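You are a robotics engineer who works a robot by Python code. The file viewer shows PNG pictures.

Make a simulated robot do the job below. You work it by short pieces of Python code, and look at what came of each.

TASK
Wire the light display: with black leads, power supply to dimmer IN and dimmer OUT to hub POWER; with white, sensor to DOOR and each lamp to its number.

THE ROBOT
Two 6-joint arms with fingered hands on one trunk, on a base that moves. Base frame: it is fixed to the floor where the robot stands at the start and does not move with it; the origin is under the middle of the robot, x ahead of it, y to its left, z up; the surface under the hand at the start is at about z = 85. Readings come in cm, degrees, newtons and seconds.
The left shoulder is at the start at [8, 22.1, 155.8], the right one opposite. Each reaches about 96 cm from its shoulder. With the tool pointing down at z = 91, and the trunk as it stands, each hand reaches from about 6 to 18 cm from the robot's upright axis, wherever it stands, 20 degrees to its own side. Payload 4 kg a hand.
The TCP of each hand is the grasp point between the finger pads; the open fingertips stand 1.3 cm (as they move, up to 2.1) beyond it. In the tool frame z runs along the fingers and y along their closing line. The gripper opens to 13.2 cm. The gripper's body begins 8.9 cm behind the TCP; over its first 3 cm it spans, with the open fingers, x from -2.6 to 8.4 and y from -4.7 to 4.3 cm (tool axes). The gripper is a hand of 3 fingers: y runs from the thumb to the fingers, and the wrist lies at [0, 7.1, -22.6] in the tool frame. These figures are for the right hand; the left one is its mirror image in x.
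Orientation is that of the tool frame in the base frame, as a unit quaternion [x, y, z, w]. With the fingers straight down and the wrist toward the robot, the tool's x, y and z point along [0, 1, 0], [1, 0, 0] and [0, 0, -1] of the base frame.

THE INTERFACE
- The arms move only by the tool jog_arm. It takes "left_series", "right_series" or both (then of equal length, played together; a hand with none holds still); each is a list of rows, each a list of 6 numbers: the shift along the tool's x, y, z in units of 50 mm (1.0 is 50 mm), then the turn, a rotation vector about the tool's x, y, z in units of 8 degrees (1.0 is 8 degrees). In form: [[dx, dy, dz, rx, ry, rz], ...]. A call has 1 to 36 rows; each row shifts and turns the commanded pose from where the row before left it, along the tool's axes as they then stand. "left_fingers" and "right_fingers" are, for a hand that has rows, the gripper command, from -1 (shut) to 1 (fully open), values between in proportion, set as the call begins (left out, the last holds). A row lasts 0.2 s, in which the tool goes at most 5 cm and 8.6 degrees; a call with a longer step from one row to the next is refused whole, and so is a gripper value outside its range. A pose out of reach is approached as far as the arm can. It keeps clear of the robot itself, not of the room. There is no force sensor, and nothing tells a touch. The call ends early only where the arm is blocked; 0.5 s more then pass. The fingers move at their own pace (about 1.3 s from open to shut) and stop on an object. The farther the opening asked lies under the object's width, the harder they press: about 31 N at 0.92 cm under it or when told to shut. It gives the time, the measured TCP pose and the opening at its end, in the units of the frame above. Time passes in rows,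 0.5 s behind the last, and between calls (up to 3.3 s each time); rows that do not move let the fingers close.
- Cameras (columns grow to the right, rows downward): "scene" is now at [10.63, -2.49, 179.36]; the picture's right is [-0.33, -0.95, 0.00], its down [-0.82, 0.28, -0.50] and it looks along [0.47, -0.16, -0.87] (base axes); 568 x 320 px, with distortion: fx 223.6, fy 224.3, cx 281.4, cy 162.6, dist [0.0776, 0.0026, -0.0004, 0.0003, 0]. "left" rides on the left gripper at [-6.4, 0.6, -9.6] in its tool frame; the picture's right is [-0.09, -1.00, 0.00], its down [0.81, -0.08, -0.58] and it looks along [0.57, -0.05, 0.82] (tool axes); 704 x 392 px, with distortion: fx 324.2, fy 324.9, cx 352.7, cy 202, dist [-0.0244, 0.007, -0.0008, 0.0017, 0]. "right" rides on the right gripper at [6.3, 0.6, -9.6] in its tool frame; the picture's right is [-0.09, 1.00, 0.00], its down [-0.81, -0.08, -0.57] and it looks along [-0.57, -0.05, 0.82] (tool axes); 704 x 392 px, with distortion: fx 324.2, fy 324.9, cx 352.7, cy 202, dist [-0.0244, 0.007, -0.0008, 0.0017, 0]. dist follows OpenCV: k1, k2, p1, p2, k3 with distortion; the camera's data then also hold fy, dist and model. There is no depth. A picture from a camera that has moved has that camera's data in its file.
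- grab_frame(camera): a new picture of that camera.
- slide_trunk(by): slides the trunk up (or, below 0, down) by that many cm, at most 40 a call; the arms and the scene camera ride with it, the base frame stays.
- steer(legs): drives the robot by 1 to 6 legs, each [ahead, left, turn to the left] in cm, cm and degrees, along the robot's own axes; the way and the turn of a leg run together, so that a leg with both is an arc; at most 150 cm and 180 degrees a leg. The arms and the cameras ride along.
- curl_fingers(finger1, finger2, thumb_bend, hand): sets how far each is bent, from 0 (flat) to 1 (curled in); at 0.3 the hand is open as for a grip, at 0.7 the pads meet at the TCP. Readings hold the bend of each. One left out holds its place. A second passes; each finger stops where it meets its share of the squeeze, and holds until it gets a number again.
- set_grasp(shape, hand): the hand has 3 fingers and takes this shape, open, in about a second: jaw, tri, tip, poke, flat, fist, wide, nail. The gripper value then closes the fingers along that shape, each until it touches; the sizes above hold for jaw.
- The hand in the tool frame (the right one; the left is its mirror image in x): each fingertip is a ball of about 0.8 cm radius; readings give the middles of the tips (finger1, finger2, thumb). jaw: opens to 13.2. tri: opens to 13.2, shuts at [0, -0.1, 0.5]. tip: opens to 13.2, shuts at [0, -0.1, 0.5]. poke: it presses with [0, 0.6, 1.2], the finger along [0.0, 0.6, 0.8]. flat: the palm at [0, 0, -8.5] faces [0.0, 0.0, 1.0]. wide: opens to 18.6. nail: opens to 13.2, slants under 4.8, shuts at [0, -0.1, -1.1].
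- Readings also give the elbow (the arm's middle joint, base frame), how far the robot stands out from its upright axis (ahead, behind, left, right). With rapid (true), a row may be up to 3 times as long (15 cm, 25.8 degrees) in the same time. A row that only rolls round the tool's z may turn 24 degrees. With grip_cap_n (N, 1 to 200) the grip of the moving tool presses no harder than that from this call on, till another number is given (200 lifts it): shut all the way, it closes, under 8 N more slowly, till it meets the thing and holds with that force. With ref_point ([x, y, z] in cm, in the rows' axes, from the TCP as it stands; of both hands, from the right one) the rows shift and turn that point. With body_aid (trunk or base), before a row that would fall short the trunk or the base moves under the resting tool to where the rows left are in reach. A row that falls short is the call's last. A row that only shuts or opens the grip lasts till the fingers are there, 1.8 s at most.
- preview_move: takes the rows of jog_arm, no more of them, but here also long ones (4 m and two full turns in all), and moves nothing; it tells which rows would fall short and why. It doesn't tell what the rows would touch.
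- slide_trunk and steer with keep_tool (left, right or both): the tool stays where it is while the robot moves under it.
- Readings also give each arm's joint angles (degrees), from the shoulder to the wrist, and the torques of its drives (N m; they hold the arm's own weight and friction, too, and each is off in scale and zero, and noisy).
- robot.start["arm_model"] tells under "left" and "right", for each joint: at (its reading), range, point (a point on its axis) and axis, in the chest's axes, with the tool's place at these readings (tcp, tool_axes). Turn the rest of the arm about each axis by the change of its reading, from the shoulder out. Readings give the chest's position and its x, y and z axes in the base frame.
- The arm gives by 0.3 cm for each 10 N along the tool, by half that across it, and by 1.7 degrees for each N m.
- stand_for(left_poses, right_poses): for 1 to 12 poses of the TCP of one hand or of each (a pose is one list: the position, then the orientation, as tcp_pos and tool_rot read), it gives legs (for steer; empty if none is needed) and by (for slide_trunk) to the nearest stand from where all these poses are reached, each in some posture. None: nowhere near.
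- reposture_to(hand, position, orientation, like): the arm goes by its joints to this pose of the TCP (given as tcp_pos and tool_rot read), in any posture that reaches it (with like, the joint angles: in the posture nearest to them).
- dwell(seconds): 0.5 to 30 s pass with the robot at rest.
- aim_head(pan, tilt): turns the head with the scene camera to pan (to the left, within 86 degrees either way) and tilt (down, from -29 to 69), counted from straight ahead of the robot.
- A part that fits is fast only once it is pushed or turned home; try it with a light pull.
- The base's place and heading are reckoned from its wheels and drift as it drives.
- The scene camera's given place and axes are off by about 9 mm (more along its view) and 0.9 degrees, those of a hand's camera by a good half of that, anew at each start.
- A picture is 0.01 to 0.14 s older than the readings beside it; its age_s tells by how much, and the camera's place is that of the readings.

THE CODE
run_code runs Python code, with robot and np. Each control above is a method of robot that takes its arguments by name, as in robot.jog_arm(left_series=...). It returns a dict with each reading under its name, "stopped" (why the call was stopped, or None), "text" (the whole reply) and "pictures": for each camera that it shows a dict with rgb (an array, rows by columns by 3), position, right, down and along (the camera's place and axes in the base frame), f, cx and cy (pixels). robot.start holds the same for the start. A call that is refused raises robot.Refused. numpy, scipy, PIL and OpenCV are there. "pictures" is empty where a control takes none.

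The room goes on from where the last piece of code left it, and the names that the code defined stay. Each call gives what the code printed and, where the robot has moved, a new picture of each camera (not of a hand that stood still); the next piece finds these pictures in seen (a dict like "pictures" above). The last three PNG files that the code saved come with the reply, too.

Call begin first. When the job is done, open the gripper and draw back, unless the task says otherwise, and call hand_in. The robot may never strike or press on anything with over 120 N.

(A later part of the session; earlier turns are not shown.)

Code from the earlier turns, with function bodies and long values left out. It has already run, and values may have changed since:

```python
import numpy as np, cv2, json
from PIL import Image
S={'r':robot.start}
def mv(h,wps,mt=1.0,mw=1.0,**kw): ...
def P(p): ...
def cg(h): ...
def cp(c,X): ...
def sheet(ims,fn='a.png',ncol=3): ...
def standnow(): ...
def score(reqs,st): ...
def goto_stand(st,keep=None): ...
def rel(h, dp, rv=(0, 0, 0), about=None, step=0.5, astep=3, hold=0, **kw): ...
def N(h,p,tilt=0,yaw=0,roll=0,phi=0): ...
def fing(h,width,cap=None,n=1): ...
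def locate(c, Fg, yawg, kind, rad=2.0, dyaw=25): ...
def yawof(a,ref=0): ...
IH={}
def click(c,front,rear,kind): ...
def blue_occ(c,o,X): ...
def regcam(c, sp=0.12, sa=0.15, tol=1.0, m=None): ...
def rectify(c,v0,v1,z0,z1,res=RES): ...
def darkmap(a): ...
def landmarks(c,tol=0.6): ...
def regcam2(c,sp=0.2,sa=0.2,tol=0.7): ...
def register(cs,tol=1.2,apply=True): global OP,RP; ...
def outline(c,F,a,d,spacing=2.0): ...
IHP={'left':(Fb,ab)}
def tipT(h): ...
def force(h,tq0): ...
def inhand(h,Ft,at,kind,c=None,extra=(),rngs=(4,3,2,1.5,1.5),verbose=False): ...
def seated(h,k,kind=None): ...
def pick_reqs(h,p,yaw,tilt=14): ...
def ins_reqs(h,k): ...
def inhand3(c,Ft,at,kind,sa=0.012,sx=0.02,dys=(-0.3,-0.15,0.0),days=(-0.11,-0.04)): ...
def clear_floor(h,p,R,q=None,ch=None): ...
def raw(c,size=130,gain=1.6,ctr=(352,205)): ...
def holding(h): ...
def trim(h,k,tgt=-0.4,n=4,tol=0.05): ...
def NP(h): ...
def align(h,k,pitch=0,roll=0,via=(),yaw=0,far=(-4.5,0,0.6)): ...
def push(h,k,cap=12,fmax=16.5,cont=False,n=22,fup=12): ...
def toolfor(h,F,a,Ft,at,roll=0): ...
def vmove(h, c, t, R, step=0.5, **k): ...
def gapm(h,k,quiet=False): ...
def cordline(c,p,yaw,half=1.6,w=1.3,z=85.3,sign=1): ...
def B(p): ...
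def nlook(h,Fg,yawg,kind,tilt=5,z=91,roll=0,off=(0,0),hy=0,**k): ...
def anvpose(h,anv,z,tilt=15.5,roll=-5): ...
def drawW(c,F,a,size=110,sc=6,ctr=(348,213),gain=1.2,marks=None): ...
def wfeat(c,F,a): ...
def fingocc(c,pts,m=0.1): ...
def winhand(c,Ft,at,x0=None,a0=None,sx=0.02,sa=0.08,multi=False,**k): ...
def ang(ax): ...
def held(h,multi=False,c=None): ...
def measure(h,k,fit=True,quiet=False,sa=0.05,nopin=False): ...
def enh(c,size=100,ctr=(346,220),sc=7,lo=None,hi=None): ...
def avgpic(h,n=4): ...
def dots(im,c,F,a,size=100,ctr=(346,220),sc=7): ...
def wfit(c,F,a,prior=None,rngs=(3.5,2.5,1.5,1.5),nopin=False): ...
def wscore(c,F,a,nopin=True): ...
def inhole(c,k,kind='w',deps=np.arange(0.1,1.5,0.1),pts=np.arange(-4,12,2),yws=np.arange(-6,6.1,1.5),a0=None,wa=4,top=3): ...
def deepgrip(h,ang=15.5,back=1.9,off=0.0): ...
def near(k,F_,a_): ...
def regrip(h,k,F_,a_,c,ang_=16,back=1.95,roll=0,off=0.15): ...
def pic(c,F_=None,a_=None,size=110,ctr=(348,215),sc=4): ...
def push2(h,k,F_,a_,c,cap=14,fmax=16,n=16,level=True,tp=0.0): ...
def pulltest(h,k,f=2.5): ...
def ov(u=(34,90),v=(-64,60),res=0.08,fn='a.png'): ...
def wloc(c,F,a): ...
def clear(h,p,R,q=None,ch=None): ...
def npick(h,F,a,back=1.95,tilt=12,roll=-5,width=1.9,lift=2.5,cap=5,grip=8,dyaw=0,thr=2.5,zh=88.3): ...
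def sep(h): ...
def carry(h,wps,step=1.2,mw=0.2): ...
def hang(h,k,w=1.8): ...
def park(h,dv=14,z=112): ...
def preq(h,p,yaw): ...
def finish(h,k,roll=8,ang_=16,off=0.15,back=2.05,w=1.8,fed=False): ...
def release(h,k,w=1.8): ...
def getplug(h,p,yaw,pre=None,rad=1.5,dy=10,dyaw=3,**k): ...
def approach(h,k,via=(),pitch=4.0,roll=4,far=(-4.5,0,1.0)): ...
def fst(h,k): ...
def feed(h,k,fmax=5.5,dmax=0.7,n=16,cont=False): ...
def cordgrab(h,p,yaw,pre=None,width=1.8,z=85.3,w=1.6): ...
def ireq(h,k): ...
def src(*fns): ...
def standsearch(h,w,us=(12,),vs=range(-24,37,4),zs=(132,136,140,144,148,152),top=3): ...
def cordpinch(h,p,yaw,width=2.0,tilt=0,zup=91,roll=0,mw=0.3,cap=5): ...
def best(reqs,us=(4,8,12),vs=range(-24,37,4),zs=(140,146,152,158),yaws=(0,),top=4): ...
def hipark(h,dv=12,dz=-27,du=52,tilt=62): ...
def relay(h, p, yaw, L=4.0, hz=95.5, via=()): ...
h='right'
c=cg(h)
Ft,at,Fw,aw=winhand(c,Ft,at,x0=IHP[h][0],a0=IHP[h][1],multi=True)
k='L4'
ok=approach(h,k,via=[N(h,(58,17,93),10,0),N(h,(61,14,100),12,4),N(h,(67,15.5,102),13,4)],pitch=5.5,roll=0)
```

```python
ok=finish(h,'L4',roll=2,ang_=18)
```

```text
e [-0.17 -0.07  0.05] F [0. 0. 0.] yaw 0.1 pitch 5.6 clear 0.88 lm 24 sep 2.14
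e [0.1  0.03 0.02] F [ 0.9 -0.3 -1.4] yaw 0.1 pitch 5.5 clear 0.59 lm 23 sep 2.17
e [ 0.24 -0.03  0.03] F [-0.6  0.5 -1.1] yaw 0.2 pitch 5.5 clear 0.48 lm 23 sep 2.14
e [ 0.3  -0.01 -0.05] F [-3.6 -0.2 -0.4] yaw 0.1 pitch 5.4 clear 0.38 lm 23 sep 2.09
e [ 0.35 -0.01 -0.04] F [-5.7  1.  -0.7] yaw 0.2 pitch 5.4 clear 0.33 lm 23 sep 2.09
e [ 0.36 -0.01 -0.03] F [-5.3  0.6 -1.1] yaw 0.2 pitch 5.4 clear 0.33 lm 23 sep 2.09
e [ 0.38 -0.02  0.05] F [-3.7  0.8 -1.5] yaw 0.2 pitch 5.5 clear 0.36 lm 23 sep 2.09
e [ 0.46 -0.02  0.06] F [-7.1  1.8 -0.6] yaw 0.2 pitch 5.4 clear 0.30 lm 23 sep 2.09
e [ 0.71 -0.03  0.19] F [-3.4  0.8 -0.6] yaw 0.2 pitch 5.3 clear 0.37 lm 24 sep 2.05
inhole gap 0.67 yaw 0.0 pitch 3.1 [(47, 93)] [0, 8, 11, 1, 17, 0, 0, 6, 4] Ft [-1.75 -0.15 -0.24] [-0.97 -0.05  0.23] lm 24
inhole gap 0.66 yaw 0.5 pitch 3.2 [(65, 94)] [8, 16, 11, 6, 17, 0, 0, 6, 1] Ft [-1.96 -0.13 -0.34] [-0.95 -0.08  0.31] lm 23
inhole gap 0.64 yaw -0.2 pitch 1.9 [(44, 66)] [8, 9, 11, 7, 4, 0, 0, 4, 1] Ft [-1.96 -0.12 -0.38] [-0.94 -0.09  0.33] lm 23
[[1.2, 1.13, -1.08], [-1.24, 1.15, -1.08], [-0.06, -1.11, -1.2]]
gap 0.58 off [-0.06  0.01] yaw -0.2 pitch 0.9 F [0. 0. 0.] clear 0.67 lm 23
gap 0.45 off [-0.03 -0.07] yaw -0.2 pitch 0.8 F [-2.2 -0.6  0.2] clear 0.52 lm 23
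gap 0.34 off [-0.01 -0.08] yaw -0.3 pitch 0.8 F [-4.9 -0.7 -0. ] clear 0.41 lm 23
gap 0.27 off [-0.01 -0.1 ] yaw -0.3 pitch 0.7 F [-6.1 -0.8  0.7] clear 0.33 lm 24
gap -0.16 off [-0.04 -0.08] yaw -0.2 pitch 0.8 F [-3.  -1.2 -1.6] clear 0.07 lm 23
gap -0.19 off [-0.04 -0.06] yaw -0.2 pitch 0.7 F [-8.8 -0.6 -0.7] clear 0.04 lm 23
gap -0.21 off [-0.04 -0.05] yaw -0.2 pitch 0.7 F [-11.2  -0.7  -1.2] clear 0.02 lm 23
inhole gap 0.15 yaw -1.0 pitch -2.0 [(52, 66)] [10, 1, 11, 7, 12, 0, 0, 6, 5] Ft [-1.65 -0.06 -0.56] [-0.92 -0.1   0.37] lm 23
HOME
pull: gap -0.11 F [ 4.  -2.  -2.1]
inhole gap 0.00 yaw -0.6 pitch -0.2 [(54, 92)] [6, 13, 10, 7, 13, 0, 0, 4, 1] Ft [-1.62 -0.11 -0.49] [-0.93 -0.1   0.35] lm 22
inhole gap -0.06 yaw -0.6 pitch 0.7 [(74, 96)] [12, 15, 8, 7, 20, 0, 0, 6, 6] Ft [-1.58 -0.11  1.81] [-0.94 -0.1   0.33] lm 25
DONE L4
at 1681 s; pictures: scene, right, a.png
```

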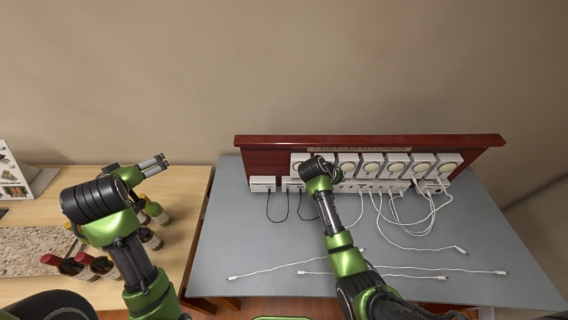

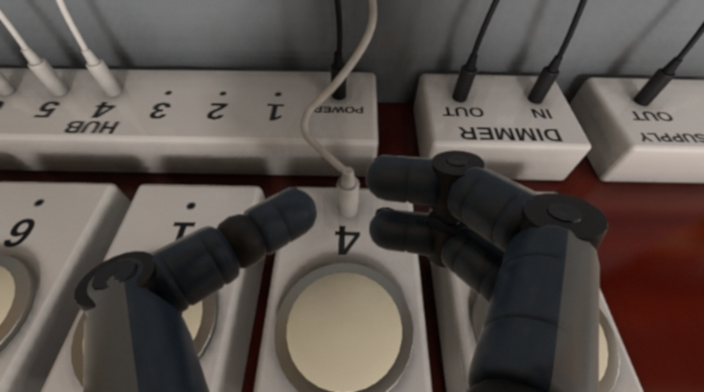

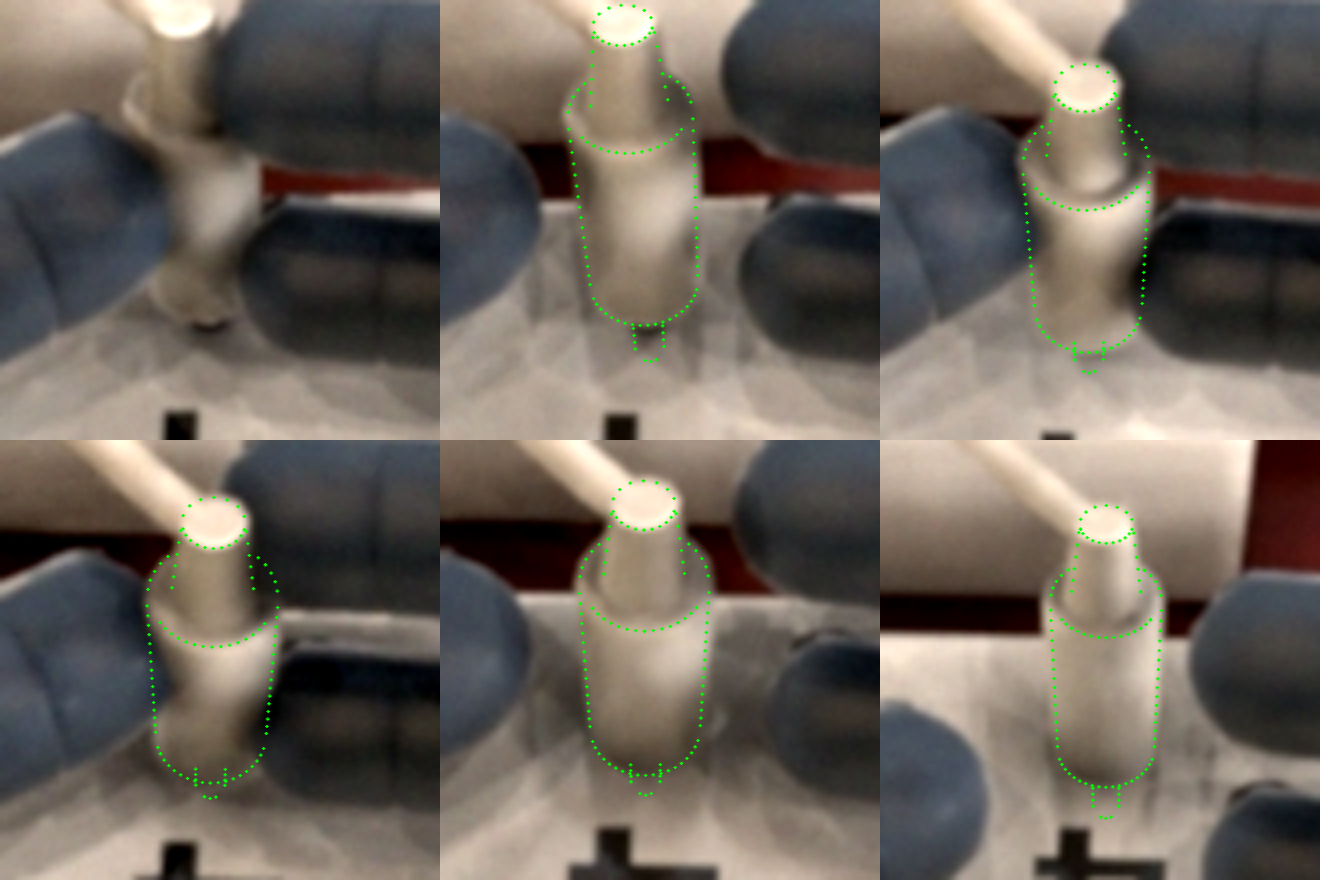

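```python
rel(h,(-6,0,5),step=2.5); park(h,dv=26,z=114); ov(u=(34,84),v=(-52,58),res=0.06)
```

```text
at 1686 s; pictures: scene, right, a.png
```

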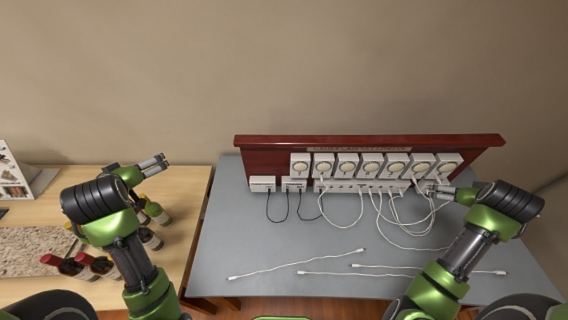

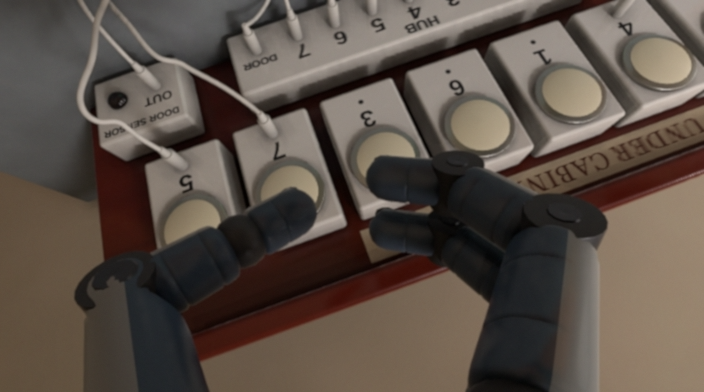

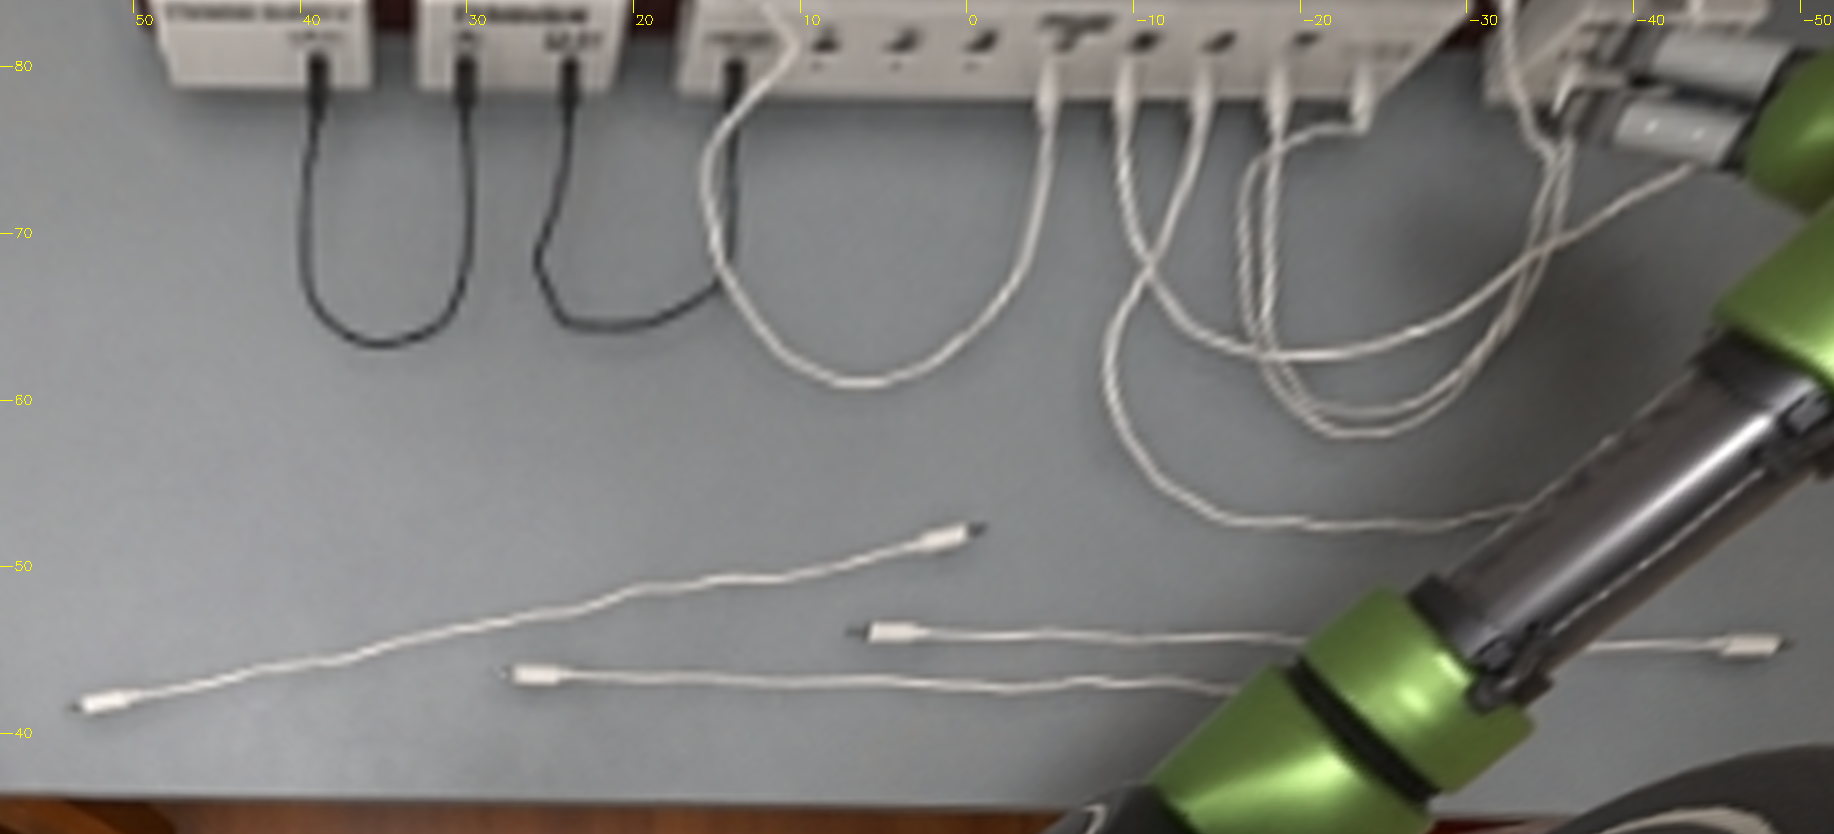

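```python
for yw in (-74,-68):
    print(yw,best(preq(h,(51.7,2),yw),us=(4,8,11.5),vs=(33,36),zs=(146,150,154,158,162)),best(preq(h,(51.7,2),yw)+ireq(h,'H3'),us=(4,8,11.5),vs=(33,36),zs=(146,150,154,158)))
```

```text
-74 [(9, (8, 36, 162, 0)), (7, (11.5, 36, 162, 0)), (7, (8, 33, 162, 0)), (5, (11.5, 33, 162, 0))] [(0, (11.5, 36, 158, 0)), (-1, (11.5, 33, 158, 0)), (-5, (8, 36, 154, 0)), (-6, (11.5, 36, 154, 0))]
-68 [(10, (8, 36, 162, 0)), (9, (11.5, 36, 162, 0)), (9, (4, 33, 162, 0)), (8, (8, 33, 162, 0))] [(2, (11.5, 36, 158, 0)), (0, (11.5, 33, 158, 0)), (-3, (8, 36, 154, 0)), (-4, (11.5, 36, 154, 0))]
at 1686 s; pictures: none, as the robot has not moved
```

```python
print(best(preq(h,(43.5,25),93)+ireq(h,'H3'),us=(11.3,),vs=(24,28,33),zs=(146,150,154)))
goto_stand((standnow()[0],28,151,0)); park(h,dv=6,z=110); register([cg('right')],tol=1.5)
ok=getplug(h,(43.5,27.2),90,pre=[N(h,(48,10,103),20,45),N(h,(44,20,99),12,78)])
```

```text
[(31, (11.3, 33, 154, 0)), (31, (11.3, 28, 154, 0)), (31, (11.3, 28, 150, 0)), (31, (11.3, 24, 150, 0))]
stand [ 11.57  27.97 150.97  -0.32] [52.8, 29.0, 44.8, 58.4]
register n [35] d [-0.03 -0.07 -0.09 -0.11] rms 0.15
fit inliers [(70, 101)] bias [-0.26] 
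located [43.67 27.47 85.67] yaw 89.4 score 0.23
touch 4 [43.72 25.24 85.93] 3.8
pre [-2.03 -0.13 -0.56] [-0.99 -0.05  0.13] lifted [-2.   -0.22 -0.36] [-0.98 -0.1   0.16] [(49, 67)] [13, 15, 5, 2, 5, 4, 1, 1, 3] [[1.26, 0.99, -1.15], [-1.16, 1.1, -1.02], [-0.05, -1.15, -1.31]]
sep 2.19
at 1704 s; pictures: scene, right, left, a.png
```

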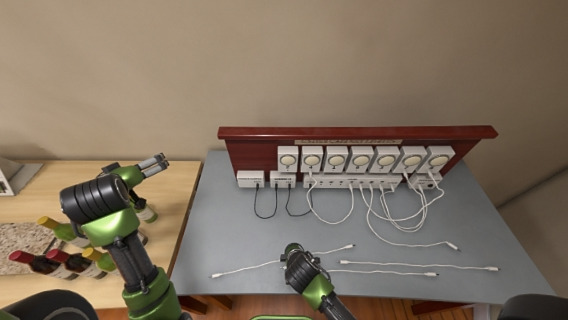

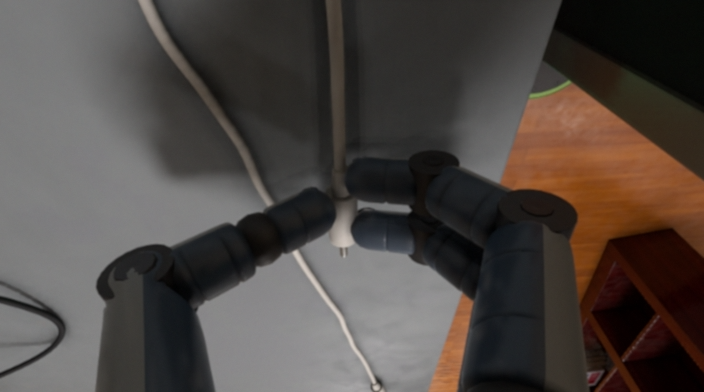

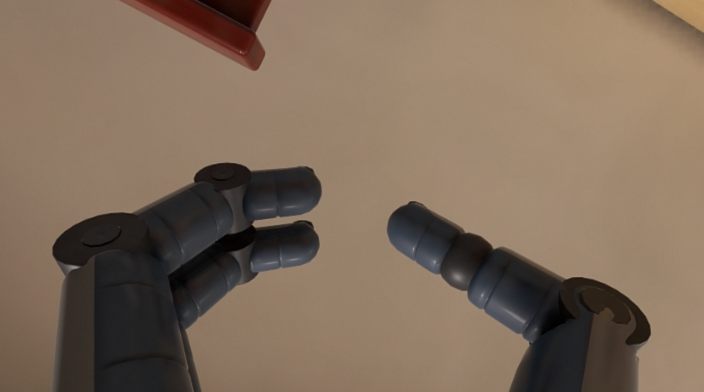

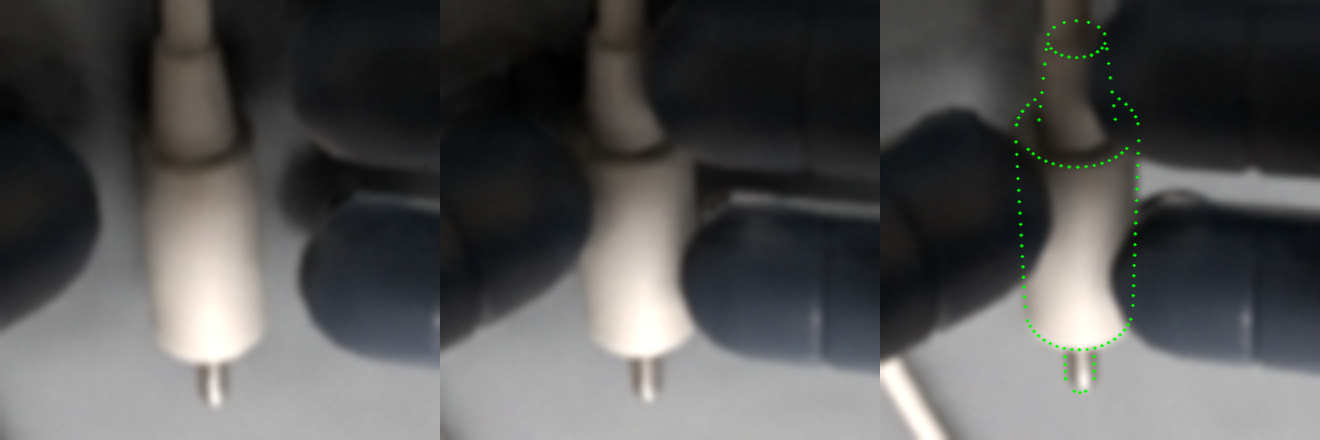

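```python
k='H3'
ok=approach(h,k,via=[N(h,(46,21,97),10,80),N(h,(54,14,100),12,60),N(h,(62,6,98),12,28),N(h,(67,2.5,94),12,8)],pitch=4,roll=4); print(ok)
```

```text
sep [2.19, 2.19, 2.19, 2.19, 2.02, 2.02]
tip-hole [-1.89 -0.01  0.41] yaw 0.6 pitch 5.4 Ft [-1.99 -0.19 -0.34] [-0.99 -0.09  0.13] [(40, 50)] [7, 16, 5, 0, 7, 0, 0, 5, 0] lm 11 rms 0.10
tip-hole [-0.67 -0.02  0.51] yaw 1.1 pitch 2.8 Ft [-1.99 -0.18 -0.31] [-0.99 -0.07  0.16] [(46, 59)] [9, 15, 1, 6, 3, 4, 1, 3, 4] lm 7 rms 0.12
clear 1.40 5
True
at 1726 s; pictures: scene, right, b.png
```

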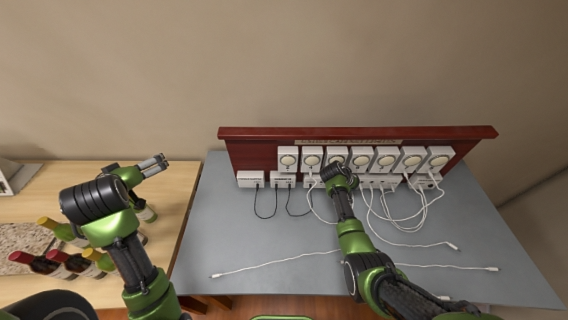

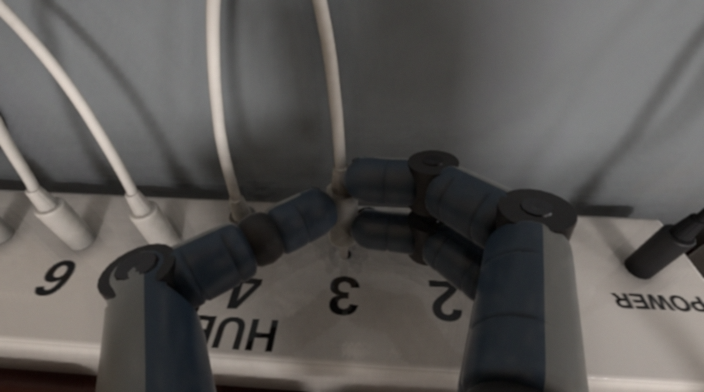

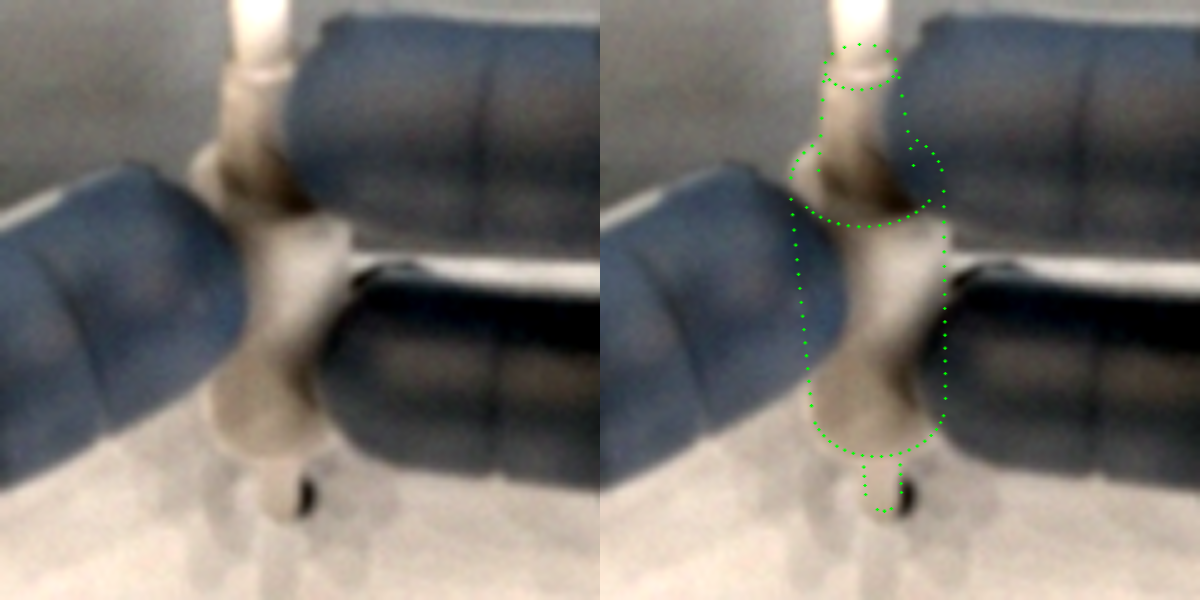

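```python
Ft,at,_=IH[h]; Ft=Ft.copy(); Ft[2]=-0.33; at=at.copy(); at[2]=0.14; at/=np.linalg.norm(at); IH[h]=(Ft,at,'w')
ok=finish(h,'H3')
```

```text
e [-0.24  0.07 -0.01] F [0. 0. 0.] yaw 1.0 pitch 3.5 clear 0.95 lm 5 sep 1.98
e [-0.07  0.01  0.08] F [-0.9  0.6  0.1] yaw 1.0 pitch 3.5 clear 0.79 lm 4 sep 1.98
e [0.26 0.04 0.07] F [ 1.4 -0.2 -1.1] yaw 1.2 pitch 3.6 clear 0.45 lm 3 sep 1.08
STOP: shallow
at 1732 s; pictures: scene, right, a.png
```

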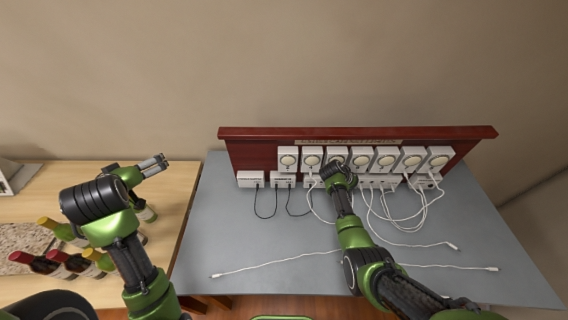

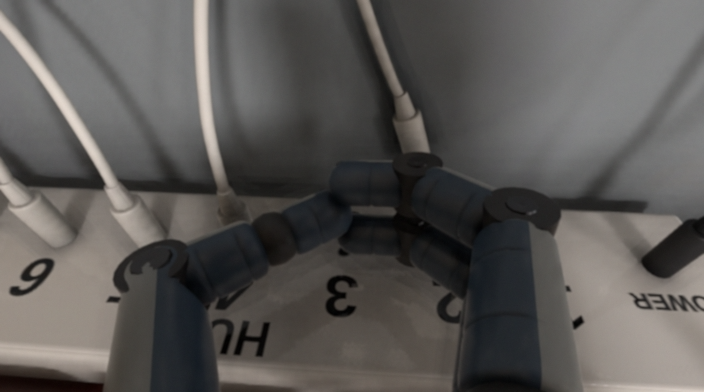

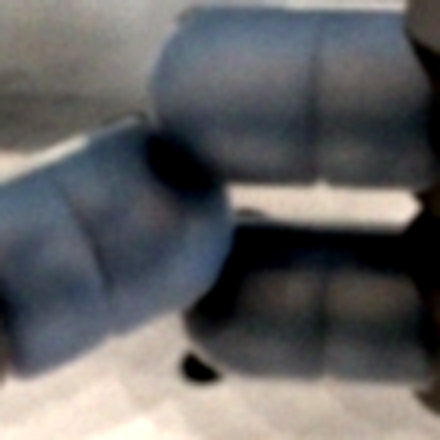

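```python
rel(h,(-3,0,3),step=1.5); fing(h,2.3,cap=30); mv(h,[N(h,(71,3.5,92.5),10,15)],quiet=True); c=regcam2(cg(h))
F,a=locate(c,(76,5.3),22,'w',rad=2.0,dyaw=20); print(S['fit'])
sheet([pic(c,F,a,ctr=tuple(cp(c,F-a)[0].astype(int)),size=90,sc=5)],'b.png',1)
```

```text
fit inliers [(57, 80)] bias [0.43] 
located [76.15  4.9  85.67] yaw 20.0 score 0.24
[(57, 80)]
at 1736 s; pictures: scene, right, b.png
```

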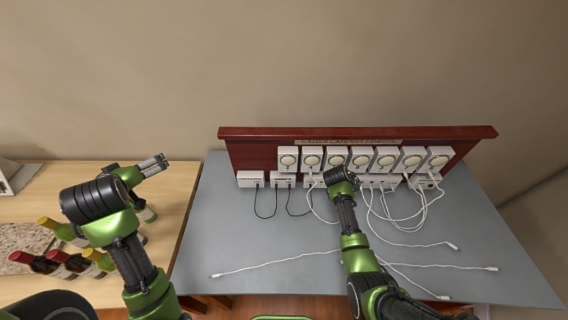

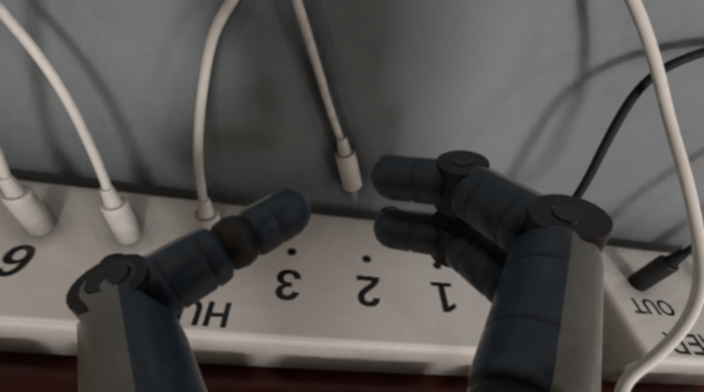

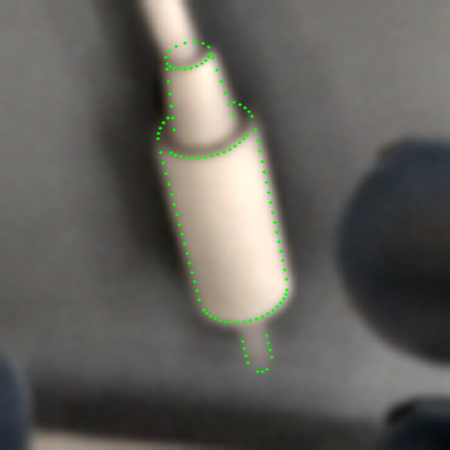

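```python
rel(h,(-8,0,8),step=2.5); park(h,dv=34,z=116); ov(u=(30,84),v=(-52,30),res=0.05)
```

```text
at 1741 s; pictures: scene, right, a.png
```

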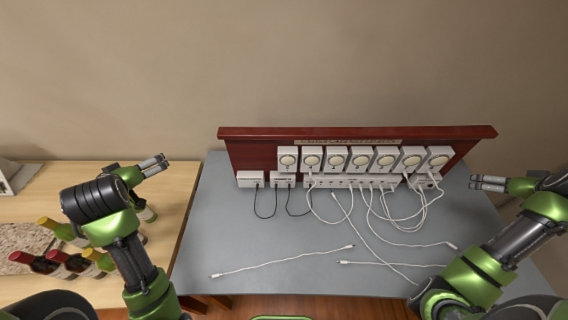

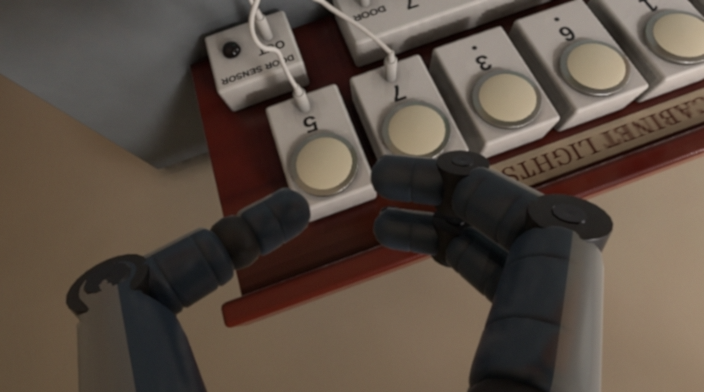

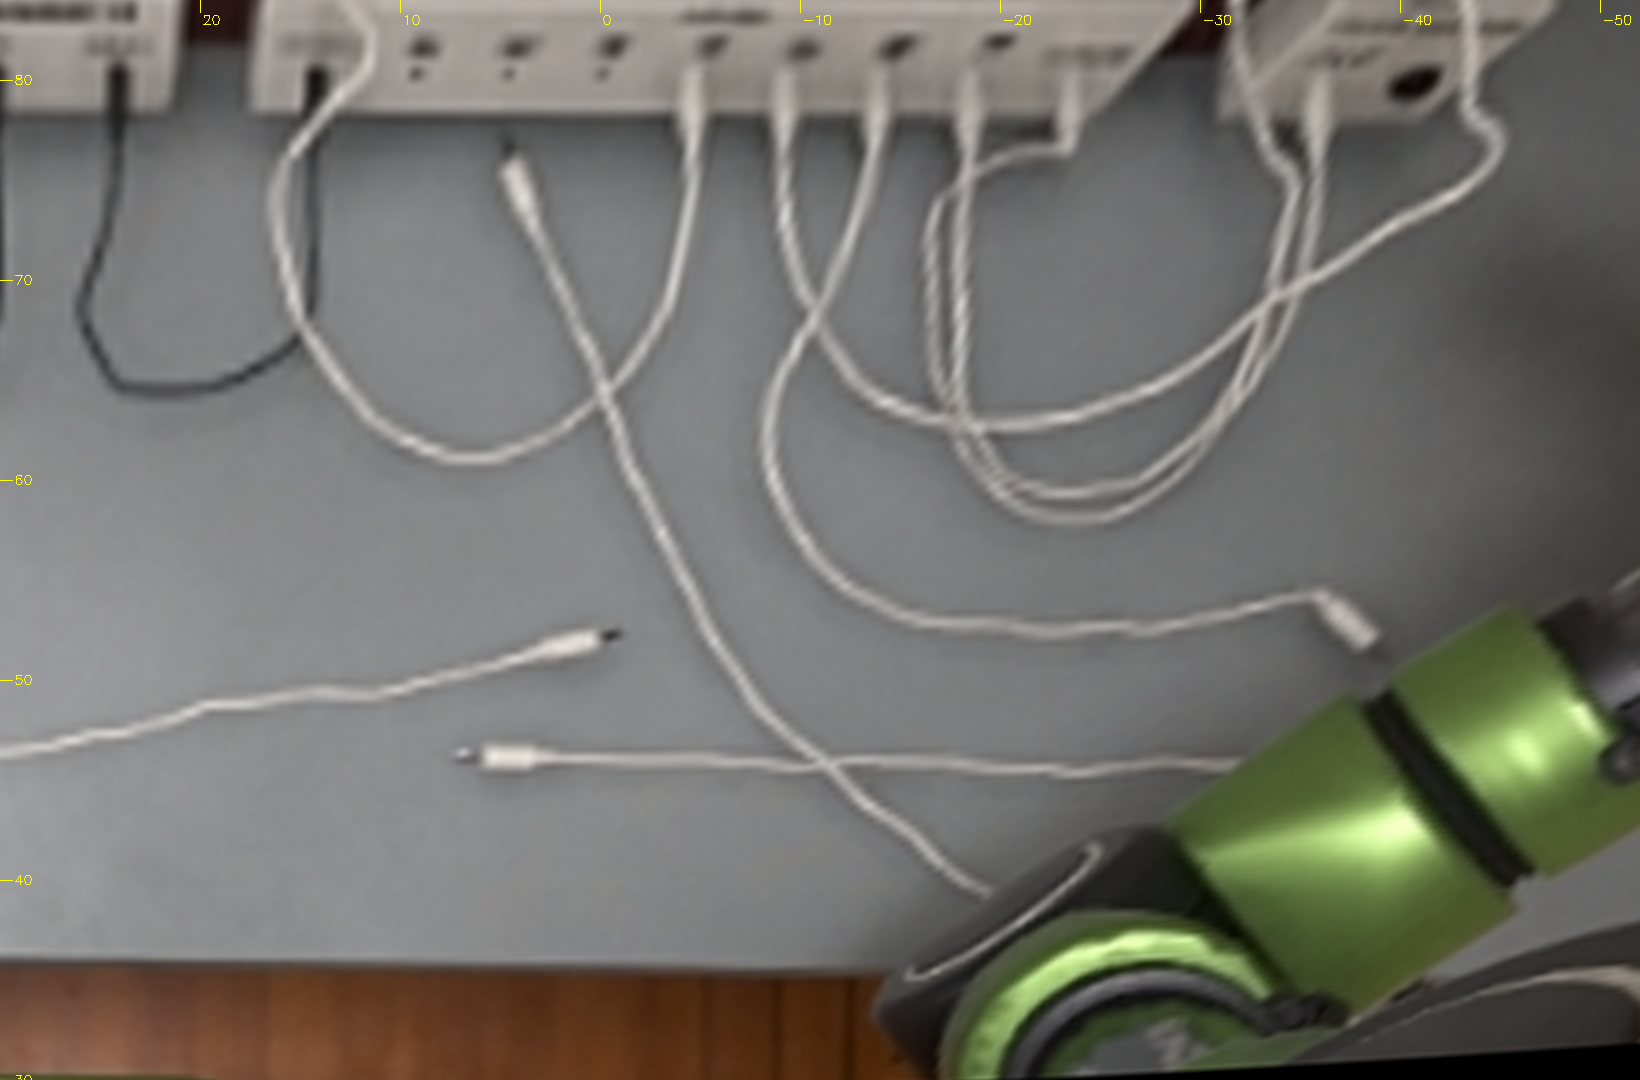

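```python
mv(h,[N(h,(60,-8,104),20,10),N(h,(68,2,94),8,20,3),N(h,(69.5,2.3,92),5,20,4)],fing=-1+1.8/6.6,grip_cap_n=30,quiet=True)
c=regcam2(cg(h)); q,yw=cordline(c,(70.0,2.3),22,half=1.2,w=1.2)
```

```text
cord at [69.99  2.31 85.3 ] yaw 22.9 res 0.01 contrast 44
at 1745 s; pictures: scene, right
```

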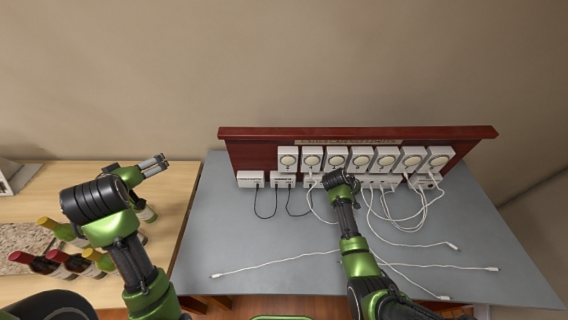

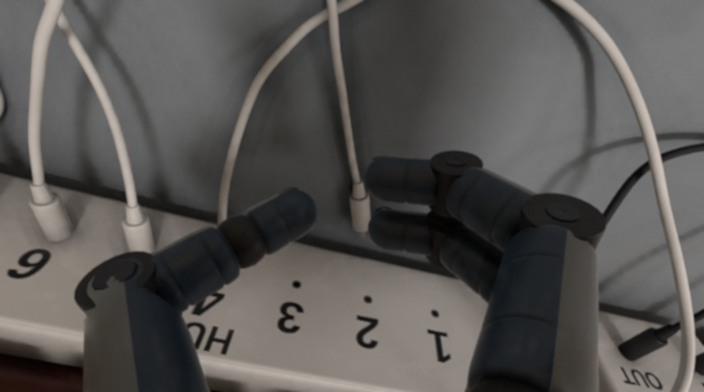

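```python
cordpinch(h,q,16,width=1.4,tilt=3,zup=90,roll=3,mw=0.3)
mv(h,[N(h,(66.8,5.6,87.8),3,18,1),N(h,(66.3,5.6,86.8),3,18,0)],step=0.7,mt=0.3,quiet=True); S['laid']=cg(h); Image.fromarray(S['laid']['rgb']).save('a.png')
rel(h,(0,0,-0.5)); fing(h,1.6,cap=30); rel(h,(0,0,5),step=1.5)
mv(h,[N(h,(69.5,6.8,92),7,22)],quiet=True,fing=-1+2.0/6.6); c=regcam2(cg(h))
```

```text
touch 4 [69.77  2.37 85.91] 2.4
0.0 [[1.26, 0.5, -1.02], [-1.22, 0.43, -0.98], [0.03, -0.89, -1.26]]
at 1760 s; pictures: scene, right, a.png
```

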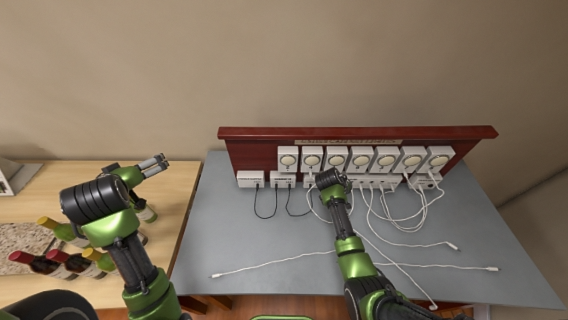

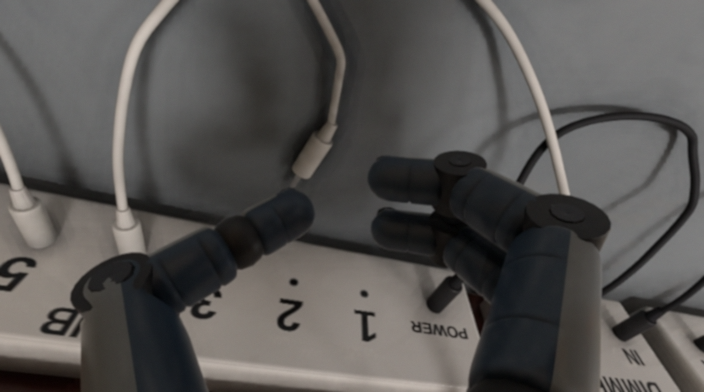

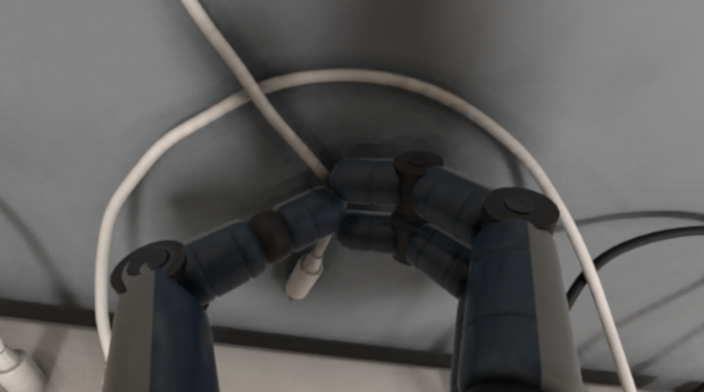

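```python
F,a=click(c,(304,170),(321,141),'w'); print(S['fit'])
ok=getplug(h,P(F)[:2],yawof(a),rad=0.8,dyaw=5,back=1.85)
```

```text
fit inliers [(77, 92)] bias [0.46] 
located [73.11  5.14 85.67] yaw -15.2 score 0.24
[(77, 92)]
fit inliers [(81, 104)] bias [0.52] 
located [73.06  5.21 85.67] yaw -15.3 score 0.24
touch 7 [71.32  5.63 85.99] 4.6
pre [-1.71 -0.15 -0.52] [-0.99 -0.09  0.11] lifted [-1.69 -0.19 -0.41] [-0.99 -0.05  0.15] [(52, 77)] [8, 15, 4, 5, 6, 7, 0, 3, 4] [[1.25, 1.09, -1.09], [-1.26, 1.15, -1.09], [-0.06, -1.16, -1.21]]
sep 2.28
at 1771 s; pictures: scene, right, a.png
```

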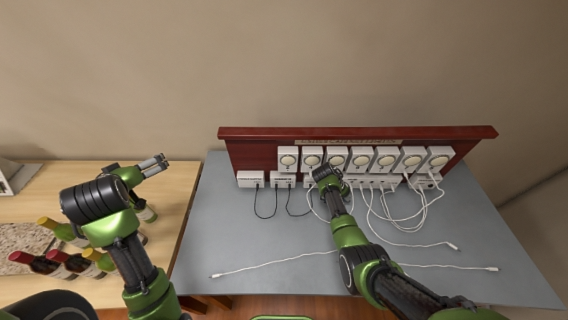

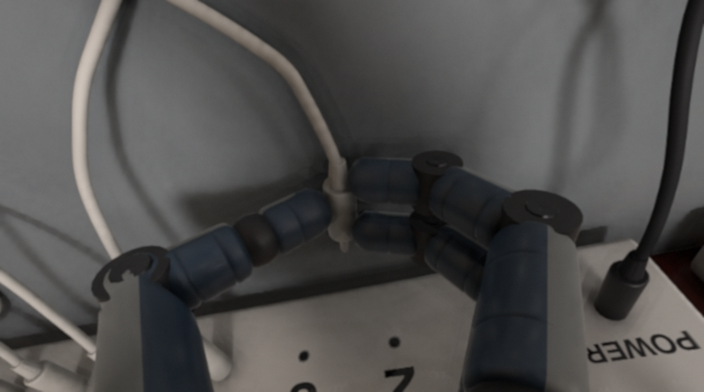

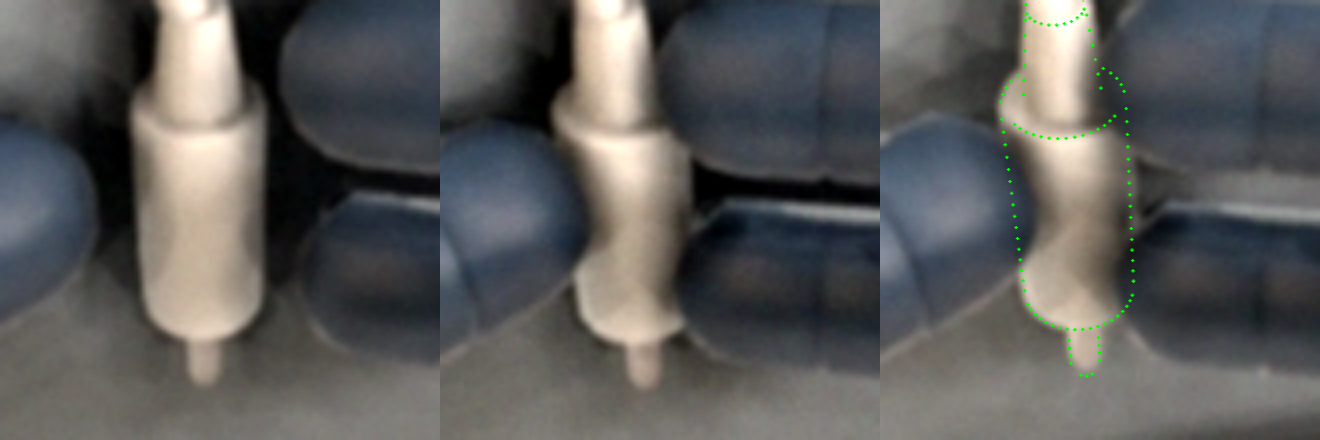

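```python
ok=approach(h,k,via=[N(h,(71.5,4,91),10,0,2)],pitch=4.5,roll=4,far=(-3,0.2,0.8)); print(ok)
```

```text
sep [2.3, 2.3, 2.3]
tip-hole [-1.87 -0.07  0.19] yaw 0.4 pitch 1.9 Ft [-1.67 -0.12 -0.32] [-0.98 -0.04  0.2 ] [(41, 68)] [6, 14, 9, 0, 9, 0, 0, 3, 0] lm 8 rms 0.08
tip-hole [-0.72 -0.05  0.41] yaw -0.0 pitch 3.8 Ft [-1.67 -0.12 -0.31] [-0.98 -0.04  0.2 ] [(48, 76)] [6, 14, 9, 0, 9, 4, 3, 3, 0] lm 7 rms 0.42
clear 1.95 5
True
at 1777 s; pictures: scene, right, b.png
```

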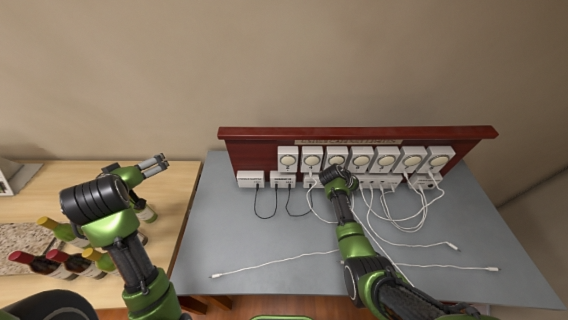

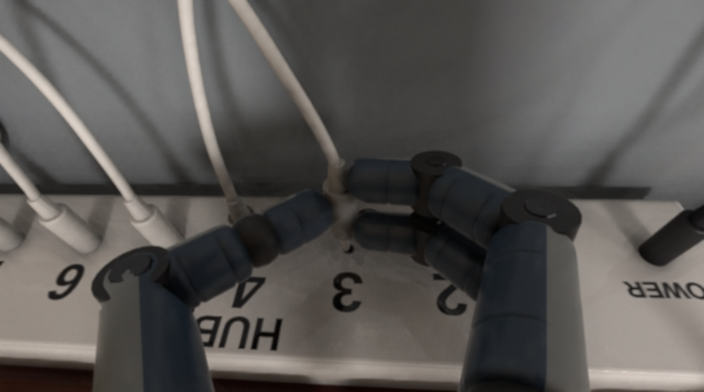

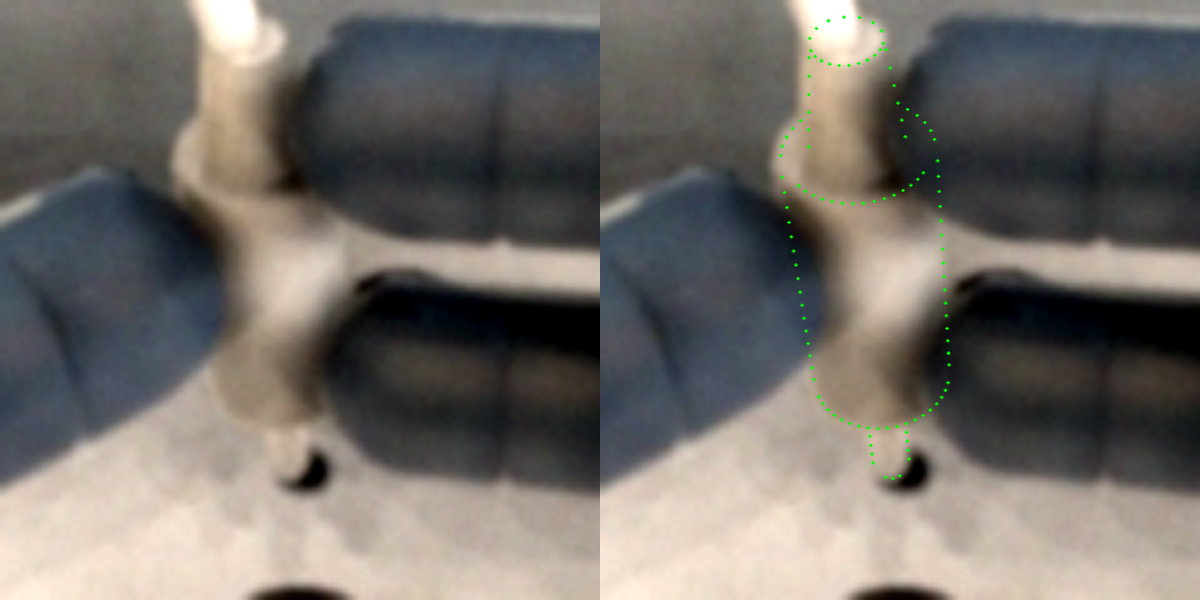

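```python
ok=finish(h,'H3')
```

```text
e [-0.19  0.04  0.06] F [0. 0. 0.] yaw -0.0 pitch 4.1 clear 1.43 lm 5 sep 2.30
e [ 0.01 -0.04  0.08] F [-1.3  0.9  1.2] yaw -0.0 pitch 4.1 clear 1.23 lm 5 sep 2.30
e [ 0.2  -0.05  0.05] F [-0.8  1.4  1.1] yaw -0.0 pitch 4.1 clear 1.04 lm 5 sep 2.30
e [ 0.32 -0.02  0.06] F [-2.2  0.8  0.1] yaw -0.0 pitch 4.1 clear 0.92 lm 5 sep 2.30
e [0.41 0.03 0.  ] F [-3.6  0.9  0.5] yaw 0.0 pitch 4.1 clear 0.86 lm 5 sep 2.21
e [ 0.5   0.03 -0.02] F [-6.1  0.5  0.5] yaw -0.1 pitch 3.9 clear 0.75 lm 4 sep 2.21
e [0.51 0.02 0.02] F [-4.4  1.8 -0.5] yaw 0.0 pitch 4.0 clear 0.74 lm 5 sep 2.21
e [0.72 0.04 0.11] F [-2.5  0.5 -0.9] yaw -0.1 pitch 4.0 clear 0.55 lm 4 sep 2.21
inhole gap 0.57 yaw 2.5 pitch 6.5 [(55, 97)] [5, 15, 7, 5, 14, 0, 0, 2, 7] Ft [-1.7  -0.13 -0.17] [-0.99  0.    0.16] lm 4
inhole gap 0.62 yaw 1.6 pitch 3.7 [(55, 90)] [14, 15, 2, 4, 10, 0, 0, 3, 7] Ft [-1.87 -0.14 -0.42] [-0.94 -0.09  0.33] lm 5
inhole gap 0.62 yaw 2.2 pitch 4.0 [(68, 95)] [12, 19, 4, 11, 14, 0, 0, 3, 5] Ft [-1.96 -0.12 -0.54] [-0.96 -0.08  0.27] lm 5
inhole gap 0.57 yaw 1.1 pitch 2.7 [(48, 69)] [13, 19, 5, 4, 4, 0, 0, 3, 0] Ft [-1.99 -0.12 -0.51] [-0.95 -0.1   0.3 ] lm 4
[[1.17, 0.96, -1.1], [-1.1, 1.22, -1.1], [0.01, -1.15, -1.32]]
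gap 0.59 off [-0.03 -0.06] yaw -0.2 pitch 0.6 F [0. 0. 0.] clear 0.93 lm 4
gap 0.42 off [-0.03 -0.06] yaw -0.1 pitch 0.4 F [-3.3 -1.6 -1.5] clear 0.75 lm 3
gap 0.34 off [-0.06 -0.03] yaw -0.0 pitch 0.4 F [-5.2 -0.4 -2. ] clear 0.66 lm 3
gap 0.20 off [-0.04 -0.1 ] yaw -0.0 pitch 0.3 F [-8.2 -1.2 -1.7] clear 0.51 lm 3
gap -0.16 off [-0.04 -0.09] yaw -0.1 pitch 0.3 F [-5.5 -0.1 -1.9] clear 0.13 lm 2
gap -0.21 off [-0.02 -0.09] yaw -0.1 pitch 0.3 F [-7.1 -0.6 -1.8] clear 0.08 lm 2
gap -0.25 off [-0.01 -0.11] yaw -0.2 pitch 0.3 F [-11.5  -0.7  -2.3] clear 0.04 lm 2
inhole gap -0.12 yaw -0.4 pitch 1.5 [(44, 65)] [13, 11, 6, 3, 7, 0, 0, 4, 0] Ft [-1.9  -0.12 -0.66] [-0.95 -0.11  0.28] lm 2
HOME
pull: gap -0.10 F [ 5.  -2.8 -3.3]
inhole gap 0.16 yaw -0.6 pitch -2.7 [(53, 89)] [12, 2, 7, 3, 17, 0, 0, 3, 9] Ft [-1.58 -0.06 -0.62] [-0.93 -0.1   0.35] lm 3
inhole gap -0.07 yaw -0.5 pitch 0.6 [(69, 88)] [15, 15, 7, 7, 19, 0, 0, 3, 3] Ft [-1.81 -0.16  1.94] [-0.95 -0.11  0.3 ] lm 6
DONE H3
at 1803 s; pictures: scene, right, a.png
```

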